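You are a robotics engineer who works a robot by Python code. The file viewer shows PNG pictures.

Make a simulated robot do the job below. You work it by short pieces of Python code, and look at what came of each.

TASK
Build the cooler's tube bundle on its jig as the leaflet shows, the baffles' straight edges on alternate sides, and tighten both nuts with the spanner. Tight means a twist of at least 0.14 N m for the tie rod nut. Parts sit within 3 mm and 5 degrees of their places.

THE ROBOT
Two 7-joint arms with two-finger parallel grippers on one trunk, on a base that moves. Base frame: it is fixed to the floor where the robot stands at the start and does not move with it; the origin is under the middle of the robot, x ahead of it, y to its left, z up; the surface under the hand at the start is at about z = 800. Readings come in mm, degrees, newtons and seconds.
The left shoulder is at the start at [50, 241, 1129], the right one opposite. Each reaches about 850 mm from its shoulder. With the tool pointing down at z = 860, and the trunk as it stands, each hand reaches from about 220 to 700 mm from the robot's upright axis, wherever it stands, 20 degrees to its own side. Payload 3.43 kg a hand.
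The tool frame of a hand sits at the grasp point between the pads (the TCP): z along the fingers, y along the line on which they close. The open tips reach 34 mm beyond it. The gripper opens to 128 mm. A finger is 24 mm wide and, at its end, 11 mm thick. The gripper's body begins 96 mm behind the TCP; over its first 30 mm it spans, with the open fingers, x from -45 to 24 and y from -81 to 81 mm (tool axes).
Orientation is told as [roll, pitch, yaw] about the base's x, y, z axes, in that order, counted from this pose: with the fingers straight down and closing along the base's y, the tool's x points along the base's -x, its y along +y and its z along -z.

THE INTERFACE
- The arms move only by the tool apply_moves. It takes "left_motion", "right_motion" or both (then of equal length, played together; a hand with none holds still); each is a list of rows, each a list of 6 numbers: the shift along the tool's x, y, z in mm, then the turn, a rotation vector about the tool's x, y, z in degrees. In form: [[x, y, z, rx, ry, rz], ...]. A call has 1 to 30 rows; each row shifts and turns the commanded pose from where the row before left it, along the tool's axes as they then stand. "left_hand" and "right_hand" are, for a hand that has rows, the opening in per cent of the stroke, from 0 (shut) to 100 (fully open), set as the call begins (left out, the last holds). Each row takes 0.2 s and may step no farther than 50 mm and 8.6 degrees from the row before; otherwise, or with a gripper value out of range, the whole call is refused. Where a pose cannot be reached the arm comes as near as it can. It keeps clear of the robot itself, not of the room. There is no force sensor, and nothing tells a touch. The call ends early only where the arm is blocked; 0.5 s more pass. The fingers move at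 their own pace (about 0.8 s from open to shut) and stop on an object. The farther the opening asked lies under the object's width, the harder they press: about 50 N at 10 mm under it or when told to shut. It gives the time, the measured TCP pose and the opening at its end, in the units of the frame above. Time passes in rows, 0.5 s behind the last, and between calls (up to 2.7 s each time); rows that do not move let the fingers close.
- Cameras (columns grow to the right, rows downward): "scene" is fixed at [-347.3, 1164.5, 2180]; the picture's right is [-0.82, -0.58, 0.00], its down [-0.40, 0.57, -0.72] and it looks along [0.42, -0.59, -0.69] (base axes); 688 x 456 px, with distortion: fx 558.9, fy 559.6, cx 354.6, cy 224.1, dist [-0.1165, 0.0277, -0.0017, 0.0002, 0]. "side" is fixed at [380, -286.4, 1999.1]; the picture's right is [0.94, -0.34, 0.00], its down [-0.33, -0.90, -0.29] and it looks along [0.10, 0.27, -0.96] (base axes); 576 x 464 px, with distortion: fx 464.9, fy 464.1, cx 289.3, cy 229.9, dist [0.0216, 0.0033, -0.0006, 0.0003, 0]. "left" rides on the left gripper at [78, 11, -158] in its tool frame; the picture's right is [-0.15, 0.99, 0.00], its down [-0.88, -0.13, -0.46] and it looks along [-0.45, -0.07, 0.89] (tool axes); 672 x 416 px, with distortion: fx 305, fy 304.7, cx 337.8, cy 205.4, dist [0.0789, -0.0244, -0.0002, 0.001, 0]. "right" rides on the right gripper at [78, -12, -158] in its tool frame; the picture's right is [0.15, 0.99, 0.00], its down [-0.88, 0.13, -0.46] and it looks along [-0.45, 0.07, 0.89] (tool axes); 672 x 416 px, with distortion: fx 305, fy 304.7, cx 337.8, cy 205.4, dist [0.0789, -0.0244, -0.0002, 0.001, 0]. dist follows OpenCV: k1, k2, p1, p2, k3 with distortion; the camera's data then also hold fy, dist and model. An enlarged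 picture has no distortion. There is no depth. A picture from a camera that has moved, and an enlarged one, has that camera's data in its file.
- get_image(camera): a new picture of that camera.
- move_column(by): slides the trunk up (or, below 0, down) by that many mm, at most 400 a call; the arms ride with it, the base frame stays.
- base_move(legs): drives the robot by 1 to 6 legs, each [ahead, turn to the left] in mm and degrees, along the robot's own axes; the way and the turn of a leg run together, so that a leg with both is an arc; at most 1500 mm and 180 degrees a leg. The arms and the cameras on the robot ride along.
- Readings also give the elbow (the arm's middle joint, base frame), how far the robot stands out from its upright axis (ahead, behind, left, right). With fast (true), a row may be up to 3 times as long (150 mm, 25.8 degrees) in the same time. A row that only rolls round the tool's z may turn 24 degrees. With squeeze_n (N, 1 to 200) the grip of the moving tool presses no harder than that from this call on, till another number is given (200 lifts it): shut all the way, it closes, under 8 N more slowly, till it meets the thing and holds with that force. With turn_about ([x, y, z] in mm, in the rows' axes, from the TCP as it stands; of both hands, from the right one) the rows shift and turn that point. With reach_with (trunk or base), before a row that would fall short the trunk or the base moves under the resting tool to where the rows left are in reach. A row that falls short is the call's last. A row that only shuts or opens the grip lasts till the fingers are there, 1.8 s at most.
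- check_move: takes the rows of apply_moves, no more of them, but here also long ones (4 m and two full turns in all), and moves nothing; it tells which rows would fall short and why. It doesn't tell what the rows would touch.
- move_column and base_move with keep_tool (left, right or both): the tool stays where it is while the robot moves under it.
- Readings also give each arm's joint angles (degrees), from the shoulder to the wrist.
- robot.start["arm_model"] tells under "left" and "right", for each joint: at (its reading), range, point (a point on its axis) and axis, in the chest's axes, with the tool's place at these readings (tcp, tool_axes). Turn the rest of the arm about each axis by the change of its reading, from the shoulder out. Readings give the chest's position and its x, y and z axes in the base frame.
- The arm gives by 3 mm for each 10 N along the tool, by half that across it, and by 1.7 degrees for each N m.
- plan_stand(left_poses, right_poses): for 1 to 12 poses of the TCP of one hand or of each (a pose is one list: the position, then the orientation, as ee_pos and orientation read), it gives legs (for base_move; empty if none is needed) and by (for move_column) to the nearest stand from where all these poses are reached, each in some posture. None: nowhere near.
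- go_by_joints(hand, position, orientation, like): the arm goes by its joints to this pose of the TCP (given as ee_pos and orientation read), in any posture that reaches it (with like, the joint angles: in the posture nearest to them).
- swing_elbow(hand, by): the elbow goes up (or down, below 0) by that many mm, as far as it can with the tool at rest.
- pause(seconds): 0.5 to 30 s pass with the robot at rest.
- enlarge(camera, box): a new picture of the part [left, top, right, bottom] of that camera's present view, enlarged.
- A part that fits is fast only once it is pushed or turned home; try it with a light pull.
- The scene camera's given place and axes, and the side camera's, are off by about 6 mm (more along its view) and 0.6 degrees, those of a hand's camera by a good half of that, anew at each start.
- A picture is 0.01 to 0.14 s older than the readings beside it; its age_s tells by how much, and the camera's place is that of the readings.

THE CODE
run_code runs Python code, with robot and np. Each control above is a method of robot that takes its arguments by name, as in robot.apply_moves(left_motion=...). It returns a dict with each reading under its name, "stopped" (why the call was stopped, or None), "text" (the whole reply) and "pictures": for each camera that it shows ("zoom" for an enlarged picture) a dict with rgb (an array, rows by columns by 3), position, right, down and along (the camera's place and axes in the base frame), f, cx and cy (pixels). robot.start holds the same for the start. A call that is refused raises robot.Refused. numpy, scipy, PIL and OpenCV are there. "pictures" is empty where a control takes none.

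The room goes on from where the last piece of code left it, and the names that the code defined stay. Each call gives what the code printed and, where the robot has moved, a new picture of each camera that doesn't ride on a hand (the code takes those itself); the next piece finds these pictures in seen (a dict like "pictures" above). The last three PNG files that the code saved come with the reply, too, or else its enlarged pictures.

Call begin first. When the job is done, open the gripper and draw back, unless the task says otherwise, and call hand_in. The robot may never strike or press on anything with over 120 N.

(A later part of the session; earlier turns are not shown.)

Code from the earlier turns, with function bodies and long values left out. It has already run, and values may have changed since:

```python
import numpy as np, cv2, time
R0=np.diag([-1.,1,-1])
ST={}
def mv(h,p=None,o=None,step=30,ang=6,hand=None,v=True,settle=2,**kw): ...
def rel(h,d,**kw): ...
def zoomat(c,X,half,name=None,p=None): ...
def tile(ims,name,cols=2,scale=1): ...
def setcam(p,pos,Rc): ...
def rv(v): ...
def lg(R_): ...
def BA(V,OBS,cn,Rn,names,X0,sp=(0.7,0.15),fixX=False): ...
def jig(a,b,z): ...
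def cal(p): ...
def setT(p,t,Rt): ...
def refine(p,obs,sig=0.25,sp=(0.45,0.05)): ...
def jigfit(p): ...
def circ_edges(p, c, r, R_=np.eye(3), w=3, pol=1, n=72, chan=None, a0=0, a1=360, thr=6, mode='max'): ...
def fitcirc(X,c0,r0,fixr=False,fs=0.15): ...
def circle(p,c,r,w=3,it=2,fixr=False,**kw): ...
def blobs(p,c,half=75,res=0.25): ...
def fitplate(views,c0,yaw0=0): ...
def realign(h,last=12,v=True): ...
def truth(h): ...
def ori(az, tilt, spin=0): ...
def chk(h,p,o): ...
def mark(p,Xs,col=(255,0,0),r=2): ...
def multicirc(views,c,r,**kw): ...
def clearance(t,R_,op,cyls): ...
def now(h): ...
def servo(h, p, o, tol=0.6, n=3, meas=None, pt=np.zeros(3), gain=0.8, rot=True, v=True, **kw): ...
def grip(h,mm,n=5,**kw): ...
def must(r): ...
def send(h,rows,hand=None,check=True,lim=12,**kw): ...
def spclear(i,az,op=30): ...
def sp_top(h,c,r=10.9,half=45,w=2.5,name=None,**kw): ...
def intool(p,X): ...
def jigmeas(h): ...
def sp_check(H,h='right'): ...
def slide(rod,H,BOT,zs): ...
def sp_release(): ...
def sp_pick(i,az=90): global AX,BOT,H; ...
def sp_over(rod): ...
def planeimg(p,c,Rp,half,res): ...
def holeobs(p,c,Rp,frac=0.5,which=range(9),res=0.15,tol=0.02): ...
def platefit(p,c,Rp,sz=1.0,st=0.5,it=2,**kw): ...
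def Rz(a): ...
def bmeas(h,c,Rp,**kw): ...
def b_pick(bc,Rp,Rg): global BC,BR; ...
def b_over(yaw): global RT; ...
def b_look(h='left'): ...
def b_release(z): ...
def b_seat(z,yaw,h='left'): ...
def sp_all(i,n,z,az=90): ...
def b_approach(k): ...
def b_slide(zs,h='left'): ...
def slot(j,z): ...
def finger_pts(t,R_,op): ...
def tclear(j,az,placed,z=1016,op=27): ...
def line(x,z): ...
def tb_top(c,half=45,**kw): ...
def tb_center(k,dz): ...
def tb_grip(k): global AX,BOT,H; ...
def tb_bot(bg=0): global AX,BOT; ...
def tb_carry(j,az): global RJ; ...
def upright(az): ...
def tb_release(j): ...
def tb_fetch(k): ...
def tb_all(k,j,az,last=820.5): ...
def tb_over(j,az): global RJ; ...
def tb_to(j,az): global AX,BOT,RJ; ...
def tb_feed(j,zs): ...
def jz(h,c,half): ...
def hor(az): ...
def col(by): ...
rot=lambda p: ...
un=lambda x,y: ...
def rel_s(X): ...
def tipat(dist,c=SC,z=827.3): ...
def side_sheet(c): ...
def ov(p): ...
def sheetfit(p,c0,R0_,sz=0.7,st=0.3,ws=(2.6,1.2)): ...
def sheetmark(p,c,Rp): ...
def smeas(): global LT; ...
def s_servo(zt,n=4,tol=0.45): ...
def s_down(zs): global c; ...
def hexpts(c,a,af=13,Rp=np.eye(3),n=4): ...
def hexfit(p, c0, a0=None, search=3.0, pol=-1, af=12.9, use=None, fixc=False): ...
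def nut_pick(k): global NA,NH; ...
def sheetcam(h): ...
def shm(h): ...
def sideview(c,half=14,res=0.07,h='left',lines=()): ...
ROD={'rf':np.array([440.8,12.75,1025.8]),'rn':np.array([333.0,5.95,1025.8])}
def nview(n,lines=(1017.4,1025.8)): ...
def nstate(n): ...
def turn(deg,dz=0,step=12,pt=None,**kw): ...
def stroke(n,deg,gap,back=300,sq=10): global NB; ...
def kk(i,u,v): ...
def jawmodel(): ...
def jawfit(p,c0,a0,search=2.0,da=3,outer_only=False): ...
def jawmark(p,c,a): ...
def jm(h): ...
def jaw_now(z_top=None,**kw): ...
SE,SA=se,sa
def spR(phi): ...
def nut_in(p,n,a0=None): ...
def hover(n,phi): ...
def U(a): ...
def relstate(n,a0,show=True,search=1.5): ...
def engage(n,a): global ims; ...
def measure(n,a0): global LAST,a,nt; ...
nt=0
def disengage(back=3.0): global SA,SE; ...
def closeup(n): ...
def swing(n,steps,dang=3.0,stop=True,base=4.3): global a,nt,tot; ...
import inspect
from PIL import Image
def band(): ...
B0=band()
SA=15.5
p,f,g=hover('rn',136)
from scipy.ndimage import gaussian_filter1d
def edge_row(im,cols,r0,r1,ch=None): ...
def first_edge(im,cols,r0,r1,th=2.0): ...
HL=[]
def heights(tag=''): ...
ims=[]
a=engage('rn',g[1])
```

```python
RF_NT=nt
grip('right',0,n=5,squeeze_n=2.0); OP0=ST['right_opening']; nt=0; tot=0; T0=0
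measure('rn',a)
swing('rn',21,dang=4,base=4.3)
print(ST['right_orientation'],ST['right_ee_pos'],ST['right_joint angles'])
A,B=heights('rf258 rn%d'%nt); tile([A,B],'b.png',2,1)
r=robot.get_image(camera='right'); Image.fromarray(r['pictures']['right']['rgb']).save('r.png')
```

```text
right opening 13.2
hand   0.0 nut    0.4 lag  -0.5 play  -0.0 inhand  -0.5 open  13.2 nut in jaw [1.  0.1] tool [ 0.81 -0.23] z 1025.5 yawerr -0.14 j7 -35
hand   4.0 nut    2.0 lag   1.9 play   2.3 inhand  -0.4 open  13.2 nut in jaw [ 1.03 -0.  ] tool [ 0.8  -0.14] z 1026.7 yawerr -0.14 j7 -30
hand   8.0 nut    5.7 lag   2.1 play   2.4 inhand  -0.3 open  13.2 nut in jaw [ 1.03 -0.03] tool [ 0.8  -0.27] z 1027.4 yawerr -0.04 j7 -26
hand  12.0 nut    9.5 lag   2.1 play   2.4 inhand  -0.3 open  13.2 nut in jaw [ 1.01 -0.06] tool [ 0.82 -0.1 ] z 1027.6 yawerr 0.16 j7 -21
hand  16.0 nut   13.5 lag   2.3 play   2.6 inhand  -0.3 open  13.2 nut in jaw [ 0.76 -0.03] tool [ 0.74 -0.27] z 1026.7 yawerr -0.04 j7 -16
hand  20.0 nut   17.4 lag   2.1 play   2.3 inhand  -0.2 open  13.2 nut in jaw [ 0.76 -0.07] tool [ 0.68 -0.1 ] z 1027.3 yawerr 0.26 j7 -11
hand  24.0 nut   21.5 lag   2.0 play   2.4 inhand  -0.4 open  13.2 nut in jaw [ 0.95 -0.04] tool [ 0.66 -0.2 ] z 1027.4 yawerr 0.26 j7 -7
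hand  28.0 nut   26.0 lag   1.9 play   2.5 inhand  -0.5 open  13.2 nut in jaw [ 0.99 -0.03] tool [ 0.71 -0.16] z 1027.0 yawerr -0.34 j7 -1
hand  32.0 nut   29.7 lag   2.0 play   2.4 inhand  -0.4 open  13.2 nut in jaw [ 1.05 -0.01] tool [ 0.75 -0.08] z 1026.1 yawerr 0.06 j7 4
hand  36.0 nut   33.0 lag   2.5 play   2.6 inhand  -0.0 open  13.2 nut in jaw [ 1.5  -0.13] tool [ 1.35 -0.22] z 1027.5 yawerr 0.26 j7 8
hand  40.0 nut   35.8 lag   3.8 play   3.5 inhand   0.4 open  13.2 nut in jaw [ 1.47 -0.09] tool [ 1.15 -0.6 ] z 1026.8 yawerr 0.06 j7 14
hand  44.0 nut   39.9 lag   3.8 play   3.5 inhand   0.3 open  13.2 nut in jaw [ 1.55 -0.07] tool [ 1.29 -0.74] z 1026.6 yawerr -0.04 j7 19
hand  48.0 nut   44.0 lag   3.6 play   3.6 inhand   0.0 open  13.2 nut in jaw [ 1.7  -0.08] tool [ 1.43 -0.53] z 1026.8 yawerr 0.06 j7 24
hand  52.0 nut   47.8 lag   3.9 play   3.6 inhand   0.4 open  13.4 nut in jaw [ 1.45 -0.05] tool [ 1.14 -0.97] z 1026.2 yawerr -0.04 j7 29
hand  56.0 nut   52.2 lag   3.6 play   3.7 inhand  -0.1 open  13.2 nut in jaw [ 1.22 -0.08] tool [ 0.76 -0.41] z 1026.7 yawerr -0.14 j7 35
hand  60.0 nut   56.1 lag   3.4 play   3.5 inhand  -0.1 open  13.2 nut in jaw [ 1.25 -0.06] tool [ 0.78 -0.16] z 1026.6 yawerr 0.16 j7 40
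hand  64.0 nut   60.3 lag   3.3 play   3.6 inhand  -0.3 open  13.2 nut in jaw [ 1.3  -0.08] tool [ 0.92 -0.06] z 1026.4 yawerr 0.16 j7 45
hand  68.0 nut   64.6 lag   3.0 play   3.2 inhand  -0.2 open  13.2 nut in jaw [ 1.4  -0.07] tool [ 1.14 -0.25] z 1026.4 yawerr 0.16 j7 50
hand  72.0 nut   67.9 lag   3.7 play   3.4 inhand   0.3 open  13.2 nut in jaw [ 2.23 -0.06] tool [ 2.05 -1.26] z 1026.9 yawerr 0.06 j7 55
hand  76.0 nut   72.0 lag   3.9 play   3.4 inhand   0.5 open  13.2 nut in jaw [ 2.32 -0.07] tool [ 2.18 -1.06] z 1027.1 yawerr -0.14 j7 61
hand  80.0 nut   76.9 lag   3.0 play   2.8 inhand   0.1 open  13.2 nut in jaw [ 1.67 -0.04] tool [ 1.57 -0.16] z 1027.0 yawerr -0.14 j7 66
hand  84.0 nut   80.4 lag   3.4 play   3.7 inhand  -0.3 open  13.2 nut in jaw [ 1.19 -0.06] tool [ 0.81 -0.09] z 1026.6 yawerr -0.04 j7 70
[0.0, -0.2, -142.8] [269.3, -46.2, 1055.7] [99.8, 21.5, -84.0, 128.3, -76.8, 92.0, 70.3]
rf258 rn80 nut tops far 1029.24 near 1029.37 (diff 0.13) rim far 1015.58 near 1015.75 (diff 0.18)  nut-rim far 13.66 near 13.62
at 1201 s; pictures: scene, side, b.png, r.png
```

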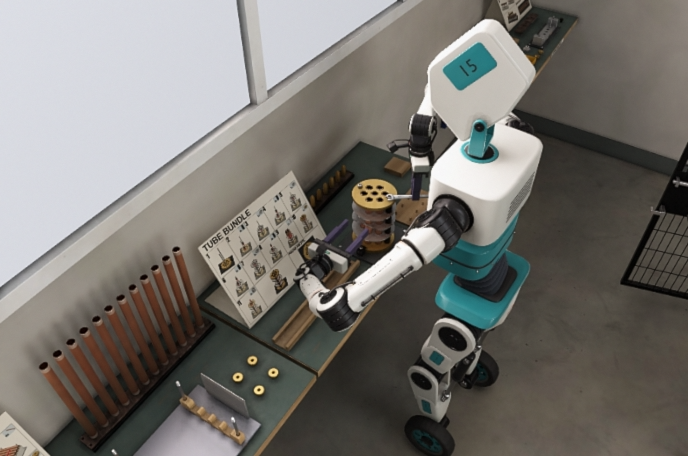

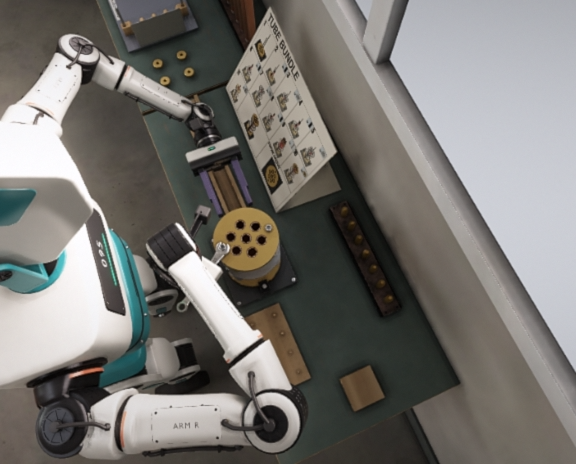

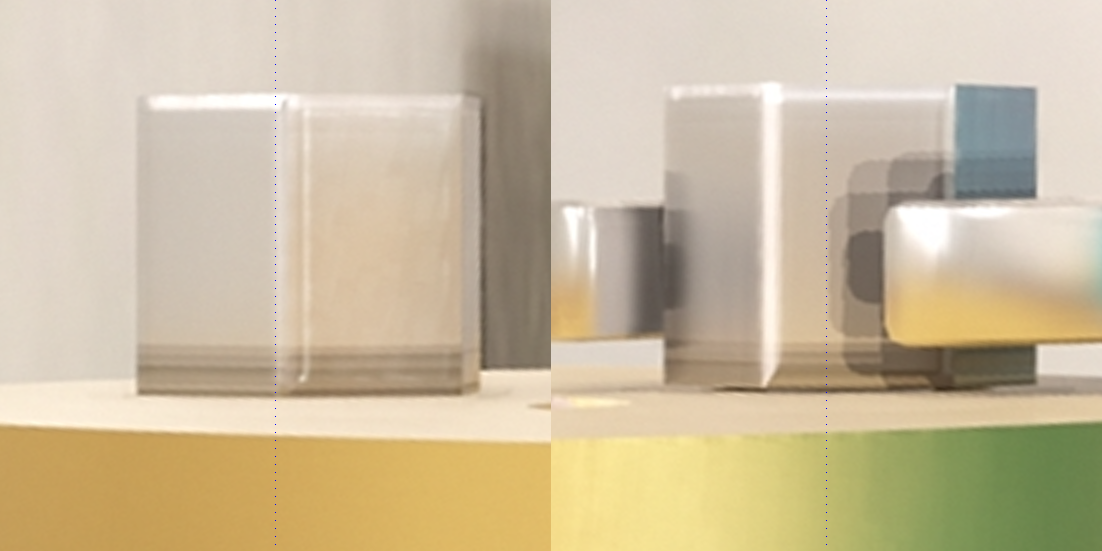

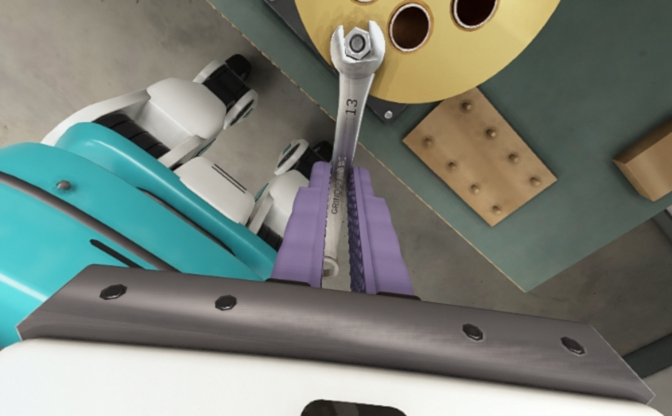

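```python
NTOT={'rf':RF_NT,'rn':nt}; ANG={'rf':(0.9-(258.6-205.1))%60,'rn':a%60}
PSI={'rf':(35,-158),'rn':(-15,-143)}
def off():
    global SA
    disengage(); SA=15.5
def on(n,sq,psimax=None):
    global a,nt,tot,T0,OP0,ims
    pm=PSI[n][0] if psimax is None else psimax
    phi=ANG[n]+30; phi+=60*np.floor((pm+195.5-phi)/60)
    p,f,g=hover(n,phi); ims=[]
    dd=(g[1]-ANG[n]+30)%60-30; print('nut angle vs expected',dd)
    if abs(dd)>5: raise RuntimeError('angle')
    a=engage(n,g[1])
    grip('right',0,n=5,squeeze_n=sq); OP0=ST['right_opening']; nt=NTOT[n]+((ANG[n]-a+30)%60-30); tot=nt; T0=0
    measure(n,a)
def turn(n,dang=4,maxdeg=200,base=4.3):
    psi=ST['right_orientation'][2]; k=int(min(psi-PSI[n][1],maxdeg)//dang)
    r=swing(n,k,dang=dang,base=base); NTOT[n]=nt; ANG[n]=a%60; print(n,NTOT,ANG,'psi',ST['right_orientation'][2]); return r
off(); on('rn',2.0); turn('rn')
A,B=heights('rf258 rn%d'%nt); tile([A,B],'b.png',2,1)
```

```text
right opening 12.6
in hand [-0.12  0.13  0.  ] -0.1310340693434 3.95 12.6
right cmd [ 409.5   -18.11 1083.59] [  0.     0.   -19.44] err [ 2.9  -3.09  0.91] [ 0.19 -0.07  0.14] open 12.6 q [ 99  17 -82  97 -80  99 -79]
jaw (array([ 338.35,    4.07, 1040.65]), np.float64(175.22939082201913), np.float64(4.39)) [ 0.03 -0.01  0.  ] -0.770096498295203 nut [   0.27   -0.3  1029.8 ] (np.float64(25.56972736322637), np.float64(3.94))
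nut angle vs expected -0.48594998423803304
nut in jaw [ 5.2  -1.16] dang 0.32 nut ang 25.55 head z 1040.7 in-hand [ 0.03 -0.01] -0.77 open 12.6 q 4.49 4.05
nut in jaw [17.3  -0.85] dang 0.03 nut ang 25.85 head z 1027.6 in-hand [ 0.07 -0.03] -0.64 open 12.6 q 4.66 2.55
nut in jaw [17.62  0.33] dang -0.54 nut ang 25.8 head z 1026.7 in-hand [ 0.09 -0.04] -0.09 open 12.6 q 4.54 2.3
nut in jaw [13.47  0.18] dang -1.0 nut ang 25.58 head z 1026.9 in-hand [ 0.1  -0.06] -0.06 open 12.6 q 4.64 3.47
nut in jaw [9.36 0.11] dang 0.67 nut ang 26.16 head z 1027.8 in-hand [ 0.1  -0.05] -1.03 open 12.6 q 4.49 4.56
nut in jaw [4.89 0.07] dang 2.24 nut ang 25.96 head z 1026.4 in-hand [ 0.09 -0.01] -2.65 open 12.6 q 4.4 4.94
nut in jaw [ 2.2 -0.2] dang 0.19 nut ang 26.01 head z 1026.3 in-hand [ 0.01 -0.04] -0.51 open 12.6 q 3.94 4.96
nut in jaw [ 1.11 -0.04] dang 0.71 nut ang 25.71 head z 1026.2 in-hand [-0.14  0.08] -1.33 open 12.6 q 3.71 4.97
right opening 13.1
hand  80.7 nut   80.4 lag  -0.5 play   0.8 inhand  -1.2 open  13.1 nut in jaw [1.26 0.02] tool [ 0.99 -0.2 ] z 1025.1 yawerr 0.23 j7 -79
hand  84.7 nut   81.4 lag   2.8 play   3.7 inhand  -0.8 open  13.2 nut in jaw [ 1.19 -0.04] tool [1.   0.09] z 1026.1 yawerr -0.07 j7 -74
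hand  88.7 nut   84.2 lag   3.6 play   3.8 inhand  -0.3 open  13.2 nut in jaw [1.2  0.03] tool [ 0.92 -0.58] z 1025.3 yawerr 0.33 j7 -70
hand  92.7 nut   88.4 lag   3.6 play   4.2 inhand  -0.6 open  13.2 nut in jaw [ 1.18 -0.  ] tool [ 0.91 -0.29] z 1025.8 yawerr 0.13 j7 -66
hand  96.7 nut   92.2 lag   3.8 play   3.8 inhand   0.0 open  13.2 nut in jaw [ 0.94 -0.06] tool [ 0.9  -0.67] z 1026.3 yawerr 0.13 j7 -62
hand 100.7 nut   96.6 lag   3.4 play   3.4 inhand  -0.0 open  13.2 nut in jaw [ 1.6  -0.03] tool [ 1.49 -0.75] z 1026.2 yawerr 0.03 j7 -58
hand 104.7 nut  100.9 lag   3.3 play   3.2 inhand   0.0 open  13.2 nut in jaw [ 1.43 -0.1 ] tool [ 1.31 -0.26] z 1027.2 yawerr -0.07 j7 -53
hand 108.7 nut  104.4 lag   3.6 play   3.5 inhand   0.1 open  13.2 nut in jaw [ 1.17 -0.08] tool [ 0.96 -0.4 ] z 1028.0 yawerr 0.13 j7 -49
hand 112.7 nut  108.6 lag   3.6 play   3.1 inhand   0.6 open  13.2 nut in jaw [ 0.92 -0.07] tool [ 0.92 -0.6 ] z 1026.8 yawerr -0.07 j7 -44
hand 116.7 nut  112.3 lag   3.7 play   3.6 inhand   0.0 open  13.2 nut in jaw [ 0.9  -0.04] tool [ 0.9  -0.72] z 1025.6 yawerr 0.13 j7 -40
hand 120.7 nut  116.7 lag   3.4 play   3.0 inhand   0.4 open  13.2 nut in jaw [ 1.31 -0.02] tool [ 0.92 -0.36] z 1026.4 yawerr 0.03 j7 -35
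hand 124.7 nut  119.7 lag   4.2 play   3.3 inhand   0.9 open  13.2 nut in jaw [ 1.33 -0.02] tool [ 0.94 -0.71] z 1026.8 yawerr 0.33 j7 -31
hand 128.7 nut  124.9 lag   3.3 play   2.8 inhand   0.5 open  13.2 nut in jaw [ 2.39 -0.05] tool [ 2.39 -0.99] z 1027.1 yawerr -0.07 j7 -26
hand 132.7 nut  128.8 lag   3.2 play   2.3 inhand   0.9 open  13.2 nut in jaw [ 1.41 -0.03] tool [ 1.15 -0.55] z 1026.8 yawerr 0.13 j7 -21
hand 136.7 nut  132.4 lag   3.6 play   3.3 inhand   0.3 open  13.2 nut in jaw [ 0.85 -0.02] tool [ 1.05 -0.44] z 1026.3 yawerr 0.13 j7 -16
hand 140.7 nut  136.3 lag   3.8 play   2.1 inhand   1.7 open  13.2 nut in jaw [1.4  0.03] tool [ 1.05 -0.97] z 1026.0 yawerr 0.03 j7 -11
hand 144.7 nut  140.5 lag   3.6 play   2.0 inhand   1.6 open  13.2 nut in jaw [ 1.41 -0.02] tool [ 1.15 -0.65] z 1027.2 yawerr -0.07 j7 -7
hand 148.7 nut  144.4 lag   3.5 play   2.2 inhand   1.4 open  13.2 nut in jaw [-0.1  -0.02] tool [ 1.06 -0.41] z 1027.8 yawerr 0.13 j7 -2
hand 152.7 nut  148.3 lag   3.8 play   2.8 inhand   1.0 open  13.2 nut in jaw [ 1.41 -0.04] tool [ 1.37 -0.8 ] z 1026.6 yawerr 0.03 j7 3
hand 156.7 nut  152.3 lag   3.6 play   2.8 inhand   0.8 open  13.2 nut in jaw [ 1.5  -0.05] tool [ 1.65 -0.66] z 1026.4 yawerr 0.13 j7 8
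hand 160.7 nut  156.5 lag   3.5 play   2.9 inhand   0.5 open  13.2 nut in jaw [ 1.51 -0.07] tool [ 1.61 -0.34] z 1026.5 yawerr 0.03 j7 14
hand 164.7 nut  160.6 lag   3.5 play   1.6 inhand   1.9 open  13.2 nut in jaw [ 1.49 -0.11] tool [ 1.35 -0.32] z 1027.8 yawerr 0.03 j7 18
hand 168.7 nut  164.5 lag   3.5 play   2.0 inhand   1.4 open  13.2 nut in jaw [ 1.45 -0.1 ] tool [ 1.16 -0.27] z 1026.7 yawerr 0.23 j7 24
hand 172.7 nut  168.3 lag   3.5 play   2.6 inhand   0.9 open  13.2 nut in jaw [ 1.47 -0.06] tool [ 1.17 -0.24] z 1026.8 yawerr 0.33 j7 29
hand 176.7 nut  172.3 lag   3.7 play   2.1 inhand   1.6 open  13.2 nut in jaw [ 1.55 -0.08] tool [ 1.27 -0.51] z 1026.1 yawerr 0.03 j7 34
hand 180.7 nut  176.2 lag   4.0 play   1.9 inhand   2.1 open  13.2 nut in jaw [ 1.54 -0.1 ] tool [ 1.21 -1.02] z 1027.2 yawerr -0.07 j7 39
hand 184.7 nut  180.3 lag   3.9 play   2.4 inhand   1.5 open  13.2 nut in jaw [ 1.55 -0.02] tool [ 1.2  -1.06] z 1026.5 yawerr -0.17 j7 44
hand 188.7 nut  184.0 lag   4.0 play   3.2 inhand   0.8 open  13.2 nut in jaw [ 1.4  -0.09] tool [ 1.23 -0.91] z 1026.6 yawerr 0.13 j7 49
hand 192.7 nut  188.6 lag   3.4 play   3.7 inhand  -0.3 open  13.2 nut in jaw [ 1.41 -0.06] tool [ 1.22 -0.26] z 1025.6 yawerr 0.13 j7 54
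hand 196.7 nut  192.7 lag   3.5 play   2.4 inhand   1.0 open  13.2 nut in jaw [ 1.56 -0.02] tool [ 1.21 -0.1 ] z 1026.4 yawerr -0.07 j7 60
hand 200.7 nut  196.6 lag   3.4 play   6.1 inhand  -2.7 open  13.2 nut in jaw [ 1.56 -0.42] tool [ 1.14 -0.35] z 1026.2 yawerr 0.13 j7 64
hand 204.7 nut  200.5 lag   3.6 play   1.7 inhand   1.9 open  13.2 nut in jaw [ 1.51 -0.02] tool [ 1.15 -0.5 ] z 1027.3 yawerr 0.03 j7 70
rn {'rf': np.float64(258.5995310822121), 'rn': np.float64(200.5279245920642)} {'rf': 7.39999999999997, 'rn': np.float64(25.92866429371154)} psi -143.1
rf258 rn200 nut tops far 1029.23 near 1029.13 (diff -0.09) rim far 1015.55 near 1015.61 (diff 0.06)  nut-rim far 13.68 near 13.53
at 1245 s; pictures: scene, side, b.png
```

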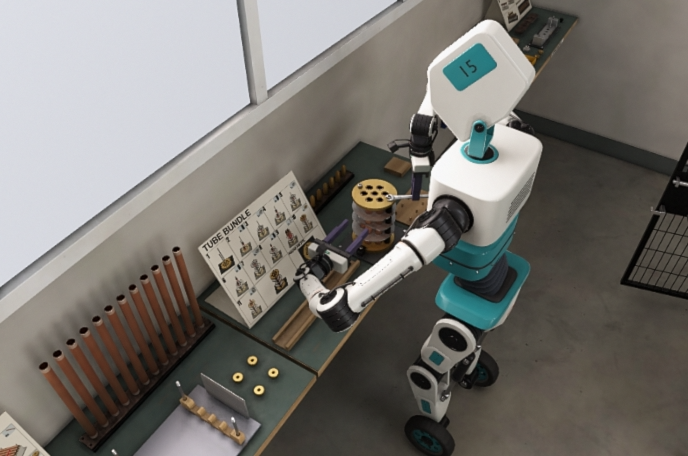

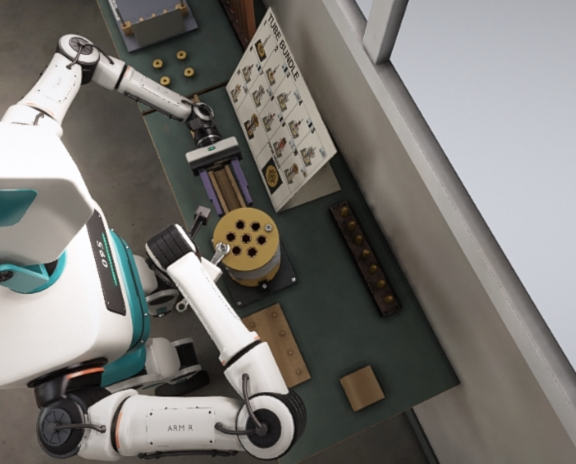

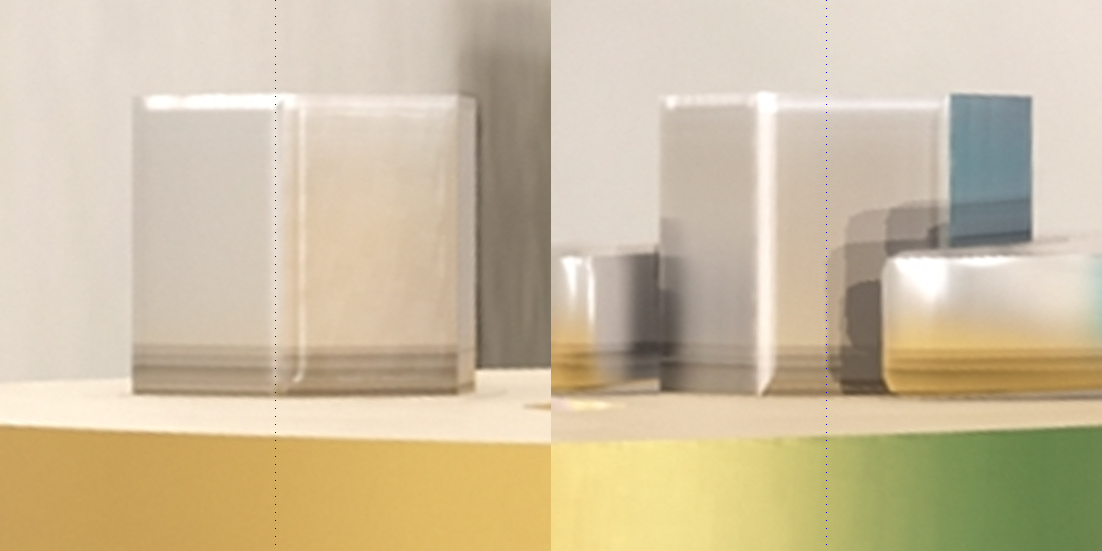

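```python
z0=ST['right_ee_pos'][2]
rel('right',[0,0,-3.3],step=0.8,v=False); print(z0,ST['right_ee_pos'])
B1=closeup('rn')
grip('right',0,n=4,squeeze_n=30)
rel('right',[0,0,3.0],step=1,v=False); print(ST['right_ee_pos'])
B2=closeup('rn'); tile([B1,B2],'b.png',2,1)
p=zoomat('left',[290,-30,1025],90); Image.fromarray(p['rgb']).save('a.png')
```

```text
1056.2 [269.3, -45.9, 1051.4]
right opening 13.0
[268.8, -46.6, 1053.9]
at 1249 s; pictures: scene, side, b.png, a.png
```

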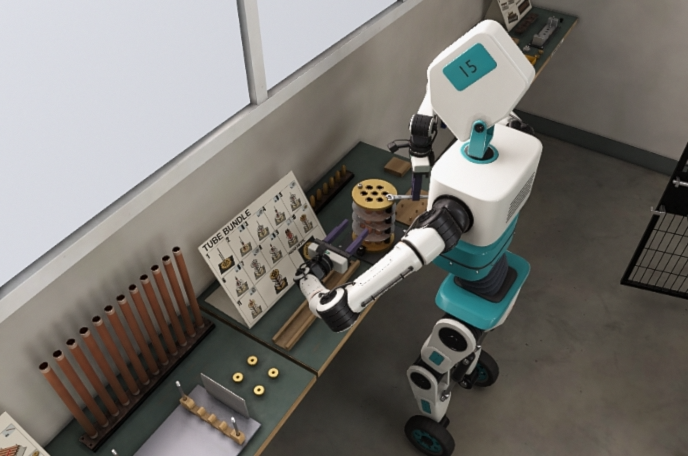

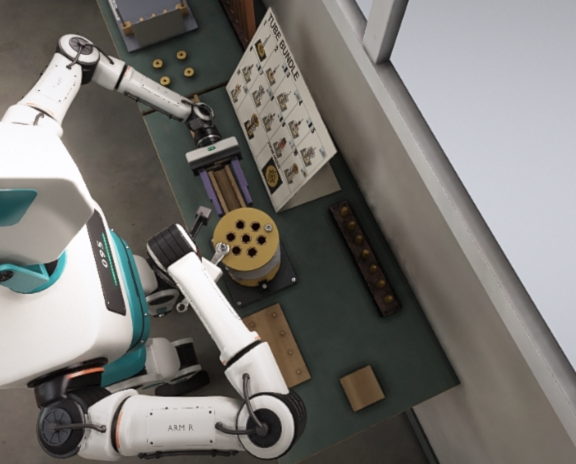

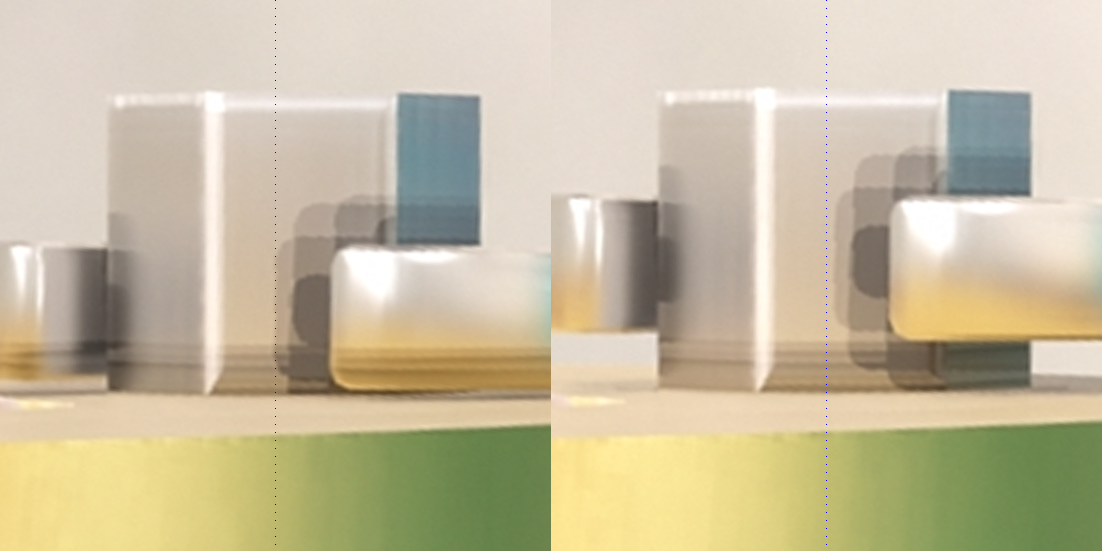

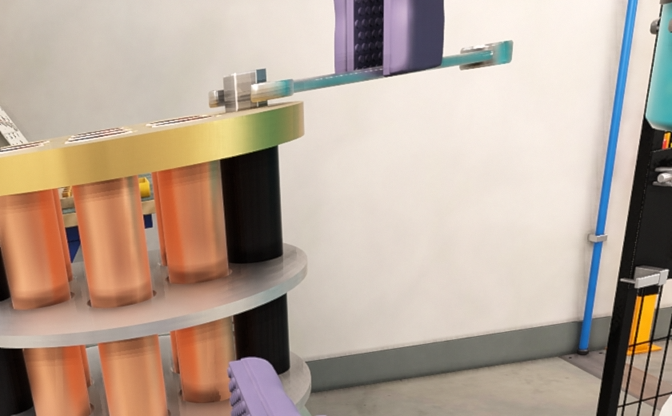

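```python
t,Rt=now('right')
im=sideview(t+Rt@np.array([0,0,28.]),half=25,res=0.07); Image.fromarray(im).save('a.png'); print(t)
p=zoomat('left',t+Rt@np.array([0,0,28.]),30); Image.fromarray(p['rgb']).save('b.png')
```

```text
[ 269.94  -46.02 1054.35]
at 1249 s; pictures: a.png, b.png
```

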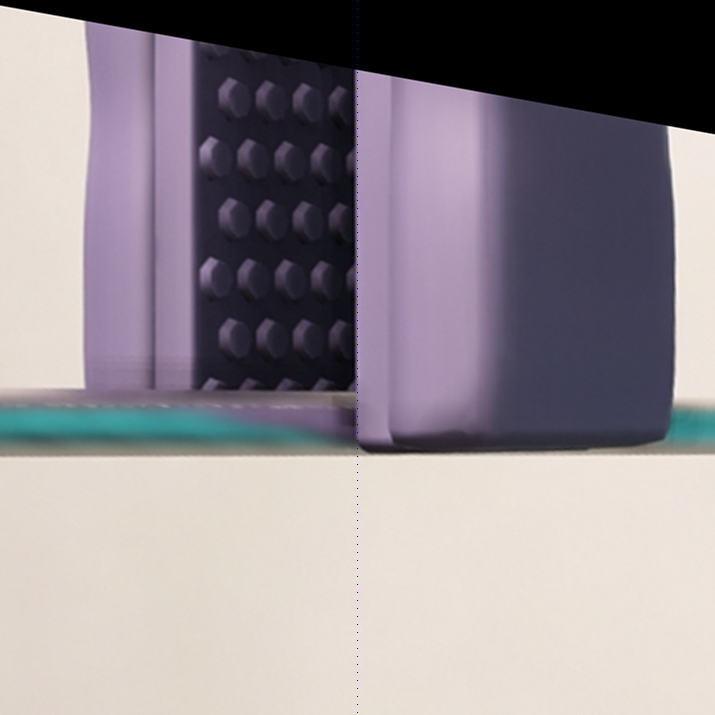

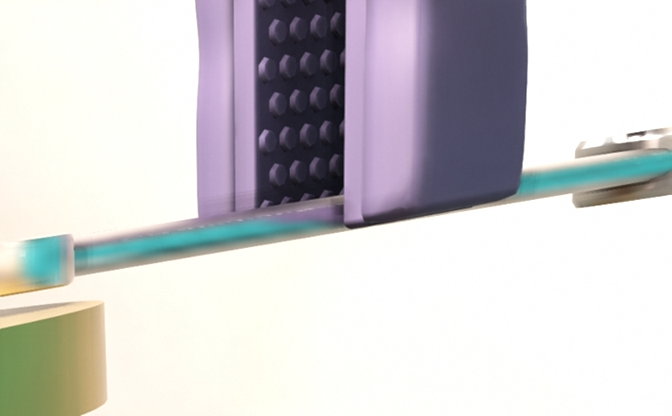

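```python
measure('rn',a); NTOT['rn']=nt; ANG['rn']=a%60
off()
Rr_=Rz(3.6)@R0
ctr=np.r_[(ROD['rf'][:2]+ROD['rn'][:2])/2,0]
mv('right',ctr+[0,0,1085],Rr_,step=20)
servo('right',ctr+[0,0,1068.5],Rr_)
t,Rt=now('right')
p=zoomat('left',ctr+[0,0,1030],75); Image.fromarray(p['rgb']).save('a.png')
r=robot.get_image(camera='right'); Image.fromarray(r['pictures']['right']['rgb']).save('r.png')
tile([sideview(np.r_[ROD[n][:2],1030],half=11,res=0.04) for n in ('rf','rn')],'b.png',2,1)
```

```text
hand 204.7 nut  201.0 lag   3.0 play   3.2 inhand  -0.2 open  13.0 nut in jaw [1.94 0.02] tool [ 1.75 -0.69] z 1025.7 yawerr 0.13 j7 69
right opening 13.0
in hand [-0.11 -0.16 -0.  ] -0.06764503293840107 4.07 13.0
right cmd [ 386.9     9.35 1085.  ] [0.  0.  3.6] err [ 3.6  -4.65 -0.5 ] [-0.01  0.2   0.  ] open 13.0 q [ 98  13 -81  98 -80  99 -97]
right servo 3 err [0.16 0.68 0.04] [ 0.05  0.07 -0.04] q [ 97  12 -82  98 -82  98 -96]
at 1261 s; pictures: scene, side, a.png, r.png, b.png
```

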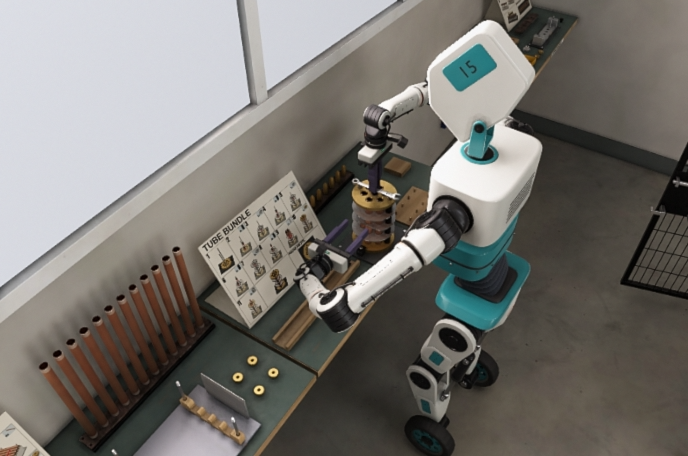

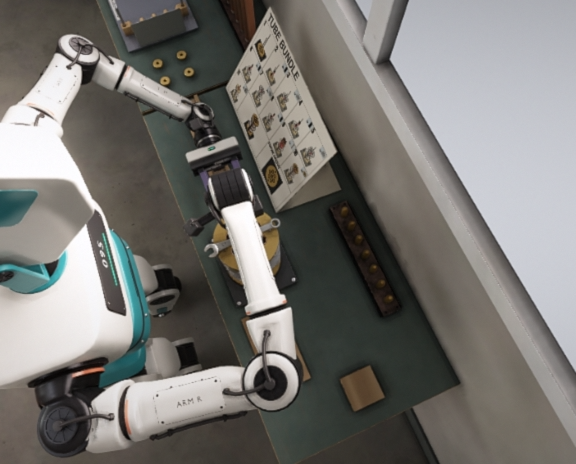

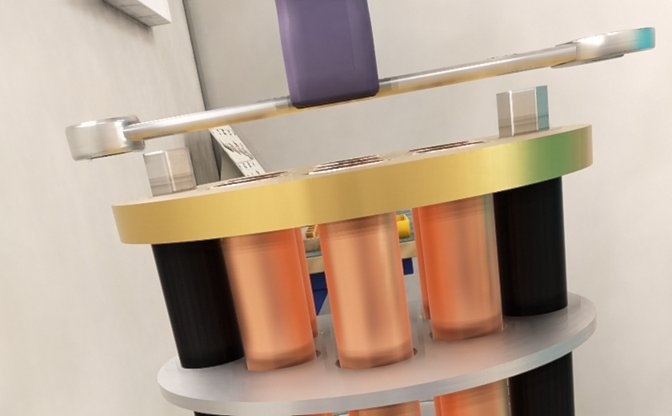

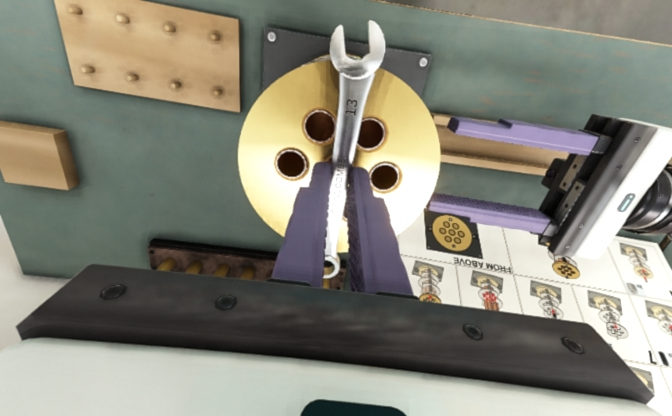

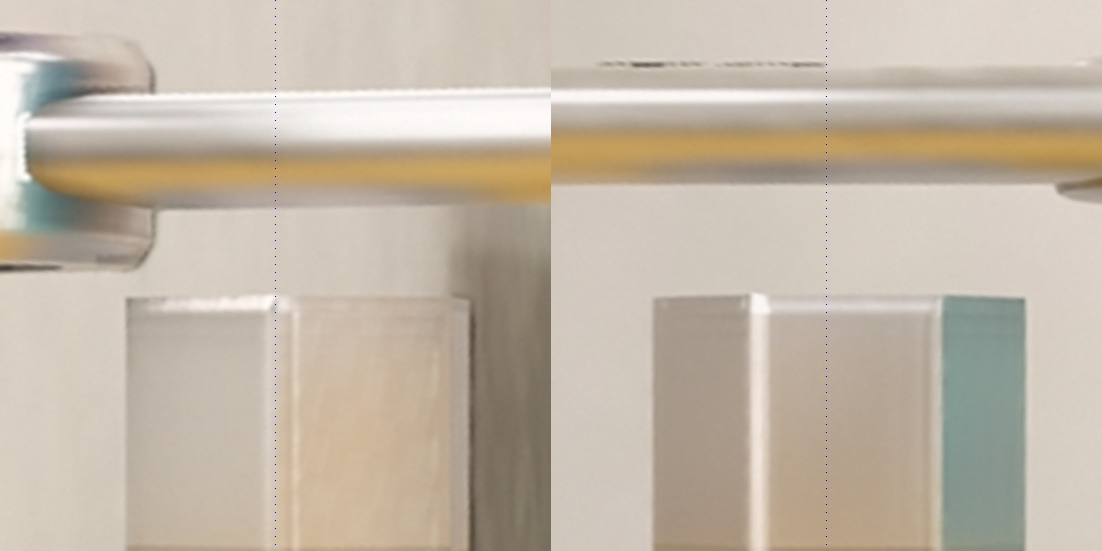

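```python
rel('right',[3.0,0,0],step=1.5,v=False)
rel('right',[0,0,-3.0],step=1,v=False); print(now('right')[0])
A=[sideview(np.r_[ROD[n][:2],1030],half=11,res=0.04) for n in ('rf','rn')]
grip('right',0,n=5,squeeze_n=2.0)
for i in range(6):
    z=now('right')[0][2]
    if z<1062.2: break
    rel('right',[0,0,-min(1.2,z-1061.9)],step=0.6,v=False)
print(now('right')[0])
grip('right',0,n=5,squeeze_n=30)
t,Rt=now('right'); print(t)
A+=[sideview(np.r_[ROD[n][:2],1030],half=11,res=0.04) for n in ('rf','rn')]
tile(A,'b.png',2,0.8)
Image.fromarray(sideview(t+Rt@np.array([0,0,31.]),half=20,res=0.06)).save('a.png')
```

```text
[ 390.43   10.68 1066.69]
right opening 12.9
[ 390.93   11.46 1062.11]
right opening 12.8
[ 390.27   11.55 1061.94]
at 1272 s; pictures: scene, side, b.png, a.png
```

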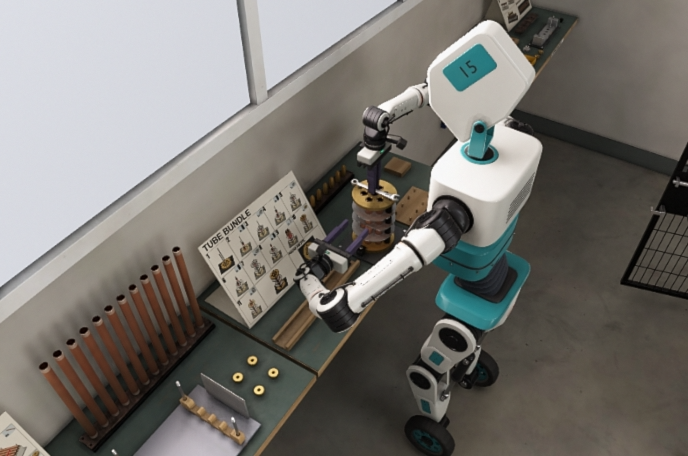

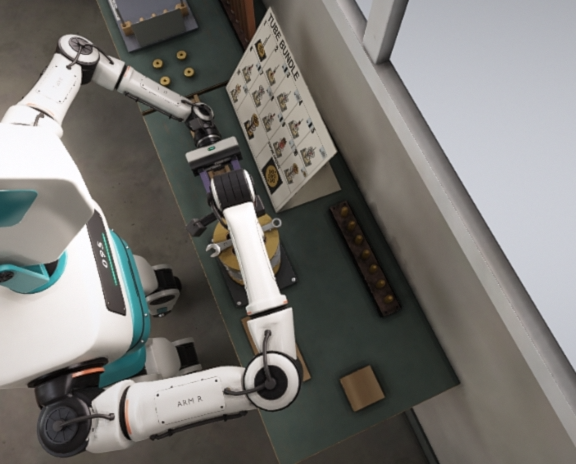

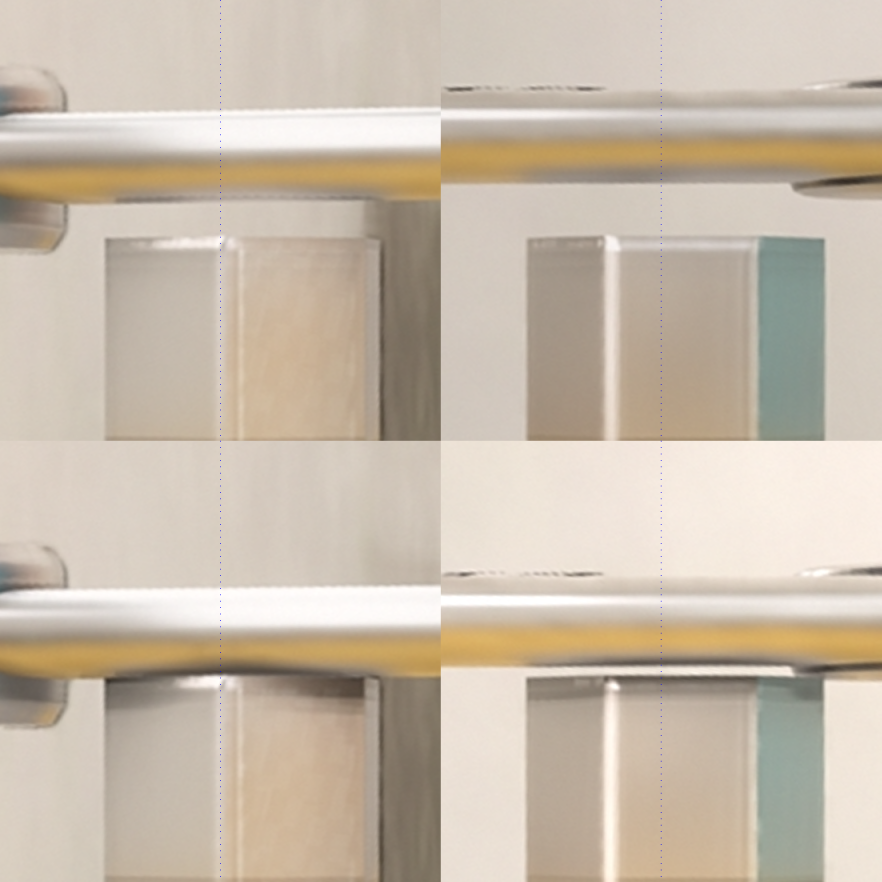

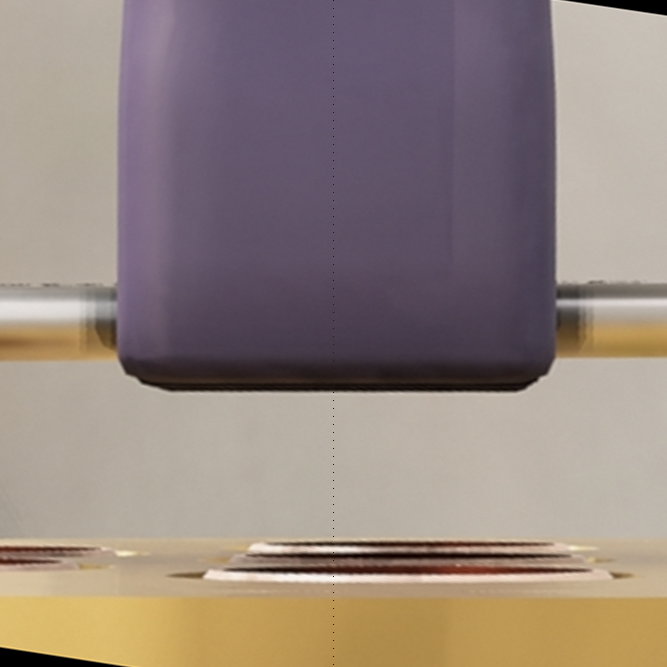

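```python
rel('right',[0,0,22],step=5,v=False)
SE=np.array([SE[0],SE[1],27.1])
p,f,se,sa=jaw_now(); print(se,sa,f[2]); SE=se.copy(); Image.fromarray(jawmark(p,*f[:2])['rgb'] if isinstance(jawmark(p,*f[:2]),dict) else jawmark(p,*f[:2])).save('a.png')
HZ=1027.6; NT={'rf':1029.1,'rn':1029.1}
src=inspect.getsource(swing).replace('1026.8','HZ').replace('[0.9,0,0]','[0.5,0,0]'); exec(src)
src=inspect.getsource(engage).replace('1026.7','HZ'); exec(src)
on('rn',1.0)
Image.fromarray(closeup('rn')).save('b.png')
```

```text
[80.36 -2.76 27.1 ] 15.590560980755612 4.6
right cmd [ 409.44  -18.98 1082.1 ] [  0.     0.   -20.03] err [ 2.16 -3.82  1.8 ] [ 0.28 -0.1  -0.07] open 12.8 q [ 98  17 -82  97 -81  99 -78]
jaw (array([ 337.32,    2.21, 1040.24]), np.float64(175.4118035573823), np.float64(4.41)) [-0.   -0.02 -0.  ] -0.11690860969014238 nut [  -0.74   -0.01 1029.1 ] (np.float64(24.86893487458275), np.float64(3.24))
nut angle vs expected -0.600810516210565
nut in jaw [ 5.34 -3.32] dang -0.54 nut ang 24.87 head z 1040.2 in-hand [-0.   -0.02] -0.12 open 12.8 q 4.43 3.26
nut in jaw [17.9  1. ] dang 0.97 nut ang 25.83 head z 1027.7 in-hand [ 0.03 -0.02] -0.07 open 12.8 q 4.71 2.45
nut in jaw [17.19  0.37] dang 0.59 nut ang 25.43 head z 1028.2 in-hand [ 0.03 -0.02] -0.11 open 12.8 q 4.71 2.72
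nut in jaw [13.78 -0.15] dang -0.71 nut ang 24.31 head z 1030.0 in-hand [ 0.02 -0.01] 0.09 open 12.8 q 4.68 3.48
nut in jaw [10.01  0.04] dang 1.66 nut ang 25.5 head z 1027.0 in-hand [0.07 0.02] -1.04 open 12.8 q 4.5 4.62
nut in jaw [ 4.76 -0.04] dang 1.56 nut ang 25.48 head z 1026.9 in-hand [0.05 0.02] -0.97 open 12.8 q 4.28 4.89
nut in jaw [ 2.77 -0.11] dang 1.14 nut ang 25.46 head z 1026.3 in-hand [-0.    0.03] -0.7 open 12.8 q 4.28 5.09
nut in jaw [ 1.13 -0.16] dang 1.28 nut ang 25.58 head z 1027.4 in-hand [-0.08  0.08] -0.68 open 12.8 q 4.01 4.91
right opening 13.1
hand 200.9 nut  201.0 lag   0.5 play   1.0 inhand  -0.5 open  13.1 nut in jaw [ 1.22 -0.11] tool [ 1.15 -0.13] z 1027.1 yawerr 0.17 j7 -77
at 1286 s; pictures: scene, side, a.png, b.png
```

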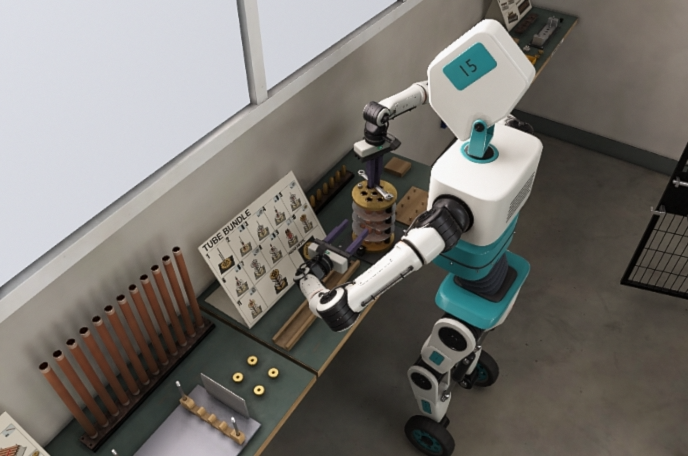

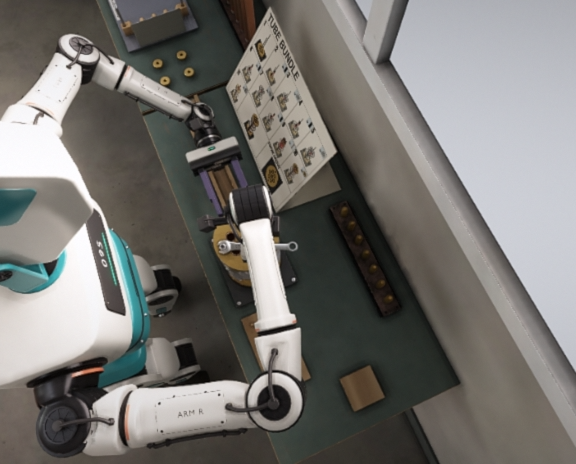

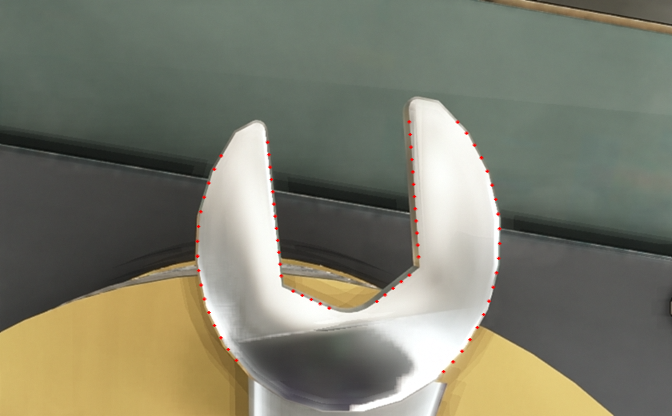

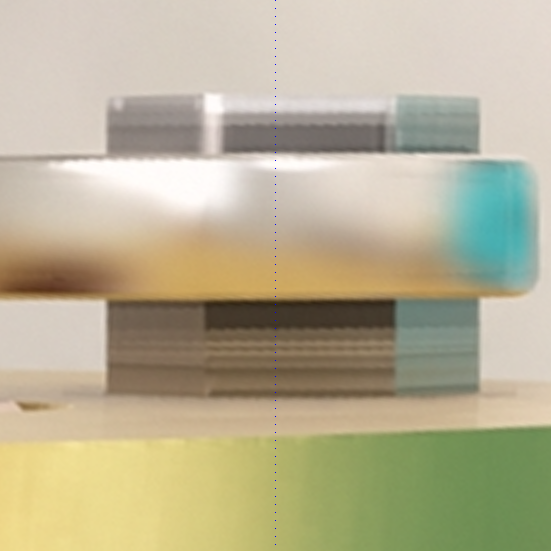

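```python
r=turn('rn',dang=3,maxdeg=15)
if not r:
    grip('right',0,n=4,squeeze_n=3.0); r=turn('rn',dang=5)
A,B=heights('rf258 rn%d'%nt); tile([A,B],'b.png',2,1)
```

```text
hand 203.9 nut  202.0 lag   2.5 play  -0.8 inhand   3.3 open  13.1 nut in jaw [ 0.93 -0.24] tool [ 0.89 -0.1 ] z 1028.2 yawerr 0.17 j7 -74
hand 206.9 nut  204.9 lag   2.4 play  -0.8 inhand   3.2 open  13.1 nut in jaw [ 0.94 -0.18] tool [ 0.83 -0.07] z 1027.0 yawerr 0.27 j7 -71
hand 209.9 nut  208.3 lag   2.2 play   2.5 inhand  -0.3 open  13.1 nut in jaw [ 0.99 -0.05] tool [ 0.73 -0.2 ] z 1027.5 yawerr 0.07 j7 -67
hand 212.9 nut  210.9 lag   2.5 play   3.4 inhand  -0.9 open  13.1 nut in jaw [ 0.96 -0.08] tool [ 0.72 -0.06] z 1028.5 yawerr 0.17 j7 -65
hand 215.9 nut  214.2 lag   2.2 play   2.7 inhand  -0.5 open  13.1 nut in jaw [ 1.01 -0.06] tool [0.75 0.2 ] z 1027.8 yawerr 0.17 j7 -62
rn {'rf': np.float64(258.5995310822121), 'rn': np.float64(214.1786557992021)} {'rf': 7.39999999999997, 'rn': np.float64(12.277933086573679)} psi -35.4
right opening 13.1
hand 220.9 nut  218.7 lag   2.6 play   2.9 inhand  -0.2 open  13.1 nut in jaw [1.01 0.  ] tool [ 0.59 -0.15] z 1026.9 yawerr 0.17 j7 -56
hand 225.9 nut  223.7 lag   2.5 play   2.6 inhand  -0.1 open  13.1 nut in jaw [ 0.95 -0.04] tool [ 0.5  -0.22] z 1027.6 yawerr 0.27 j7 -50
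hand 230.9 nut  228.6 lag   2.7 play   2.8 inhand  -0.1 open  13.1 nut in jaw [ 1.01 -0.02] tool [ 0.4  -0.39] z 1027.4 yawerr 0.17 j7 -45
hand 235.9 nut  233.7 lag   2.7 play   2.8 inhand  -0.0 open  13.1 nut in jaw [ 1.02 -0.03] tool [ 0.32 -0.31] z 1027.5 yawerr 0.07 j7 -39
hand 240.9 nut  238.5 lag   2.9 play   2.9 inhand   0.0 open  13.3 nut in jaw [1.02 0.  ] tool [ 0.18 -0.54] z 1027.1 yawerr 0.07 j7 -33
hand 245.9 nut  243.3 lag   3.1 play   3.2 inhand  -0.1 open  13.1 nut in jaw [ 1.01 -0.07] tool [ 0.16 -0.46] z 1028.3 yawerr 0.27 j7 -28
hand 250.9 nut  248.3 lag   3.0 play   3.1 inhand  -0.1 open  13.3 nut in jaw [1.03 0.02] tool [ 0.2  -0.54] z 1026.7 yawerr 0.27 j7 -22
hand 255.9 nut  253.6 lag   2.9 play   3.0 inhand  -0.1 open  13.3 nut in jaw [ 1.02 -0.04] tool [ 0.22 -0.86] z 1027.0 yawerr -0.03 j7 -16
hand 260.9 nut  258.2 lag   3.3 play   2.6 inhand   0.7 open  13.3 nut in jaw [ 0.98 -0.09] tool [ 0.2  -0.93] z 1026.9 yawerr 0.07 j7 -9
hand 265.9 nut  263.6 lag   2.7 play   2.4 inhand   0.4 open  13.3 nut in jaw [ 0.93 -0.15] tool [ 0.24 -0.38] z 1028.1 yawerr 0.27 j7 -4
hand 270.9 nut  268.4 lag   3.1 play   2.7 inhand   0.5 open  13.3 nut in jaw [ 0.95 -0.18] tool [ 0.32 -0.55] z 1028.8 yawerr 0.07 j7 3
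hand 275.9 nut  273.2 lag   3.3 play  -0.5 inhand   3.7 open  13.3 nut in jaw [ 0.95 -0.23] tool [ 0.48 -0.39] z 1027.6 yawerr 0.07 j7 9
hand 280.9 nut  277.6 lag   3.7 play   3.2 inhand   0.5 open  13.2 nut in jaw [ 1.05 -0.18] tool [ 0.58 -0.53] z 1028.3 yawerr 0.27 j7 15
hand 285.9 nut  282.8 lag   3.5 play   3.1 inhand   0.4 open  13.2 nut in jaw [ 1.07 -0.13] tool [ 0.7  -0.56] z 1027.6 yawerr 0.27 j7 22
hand 290.9 nut  287.6 lag   3.8 play   3.7 inhand   0.1 open  13.2 nut in jaw [ 1.1  -0.05] tool [ 0.74 -0.77] z 1026.8 yawerr 0.07 j7 28
hand 295.9 nut  292.5 lag   3.8 play   3.4 inhand   0.5 open  13.2 nut in jaw [ 1.1  -0.12] tool [ 0.87 -0.86] z 1027.8 yawerr 0.27 j7 34
hand 300.9 nut  297.0 lag   4.3 play   3.4 inhand   0.9 open  13.2 nut in jaw [ 1.07 -0.18] tool [ 0.82 -1.25] z 1028.6 yawerr 0.27 j7 41
hand 305.9 nut  302.8 lag   3.6 play   2.3 inhand   1.3 open  13.2 nut in jaw [ 1.13 -0.15] tool [ 0.85 -1.01] z 1027.5 yawerr 0.07 j7 48
hand 310.9 nut  307.3 lag   4.0 play   3.7 inhand   0.3 open  13.2 nut in jaw [ 1.12 -0.09] tool [ 0.92 -0.88] z 1027.6 yawerr 0.27 j7 54
hand 315.9 nut  313.2 lag   3.3 play   2.3 inhand   1.0 open  13.2 nut in jaw [ 1.18 -0.1 ] tool [ 1.02 -0.44] z 1026.6 yawerr -0.03 j7 60
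hand 320.9 nut  317.2 lag   4.1 play   2.4 inhand   1.7 open  13.3 nut in jaw [ 1.16 -0.15] tool [ 1.01 -1.15] z 1027.5 yawerr 0.27 j7 66
rn {'rf': np.float64(258.5995310822121), 'rn': np.float64(317.2249550312115)} {'rf': 7.39999999999997, 'rn': np.float64(29.231633854564286)} psi -140.3
rf258 rn317 nut tops far 1029.51 near 1029.32 (diff -0.20) rim far 1015.91 near 1015.74 (diff -0.18)  nut-rim far 13.60 near 13.58
at 1307 s; pictures: scene, side, b.png
```

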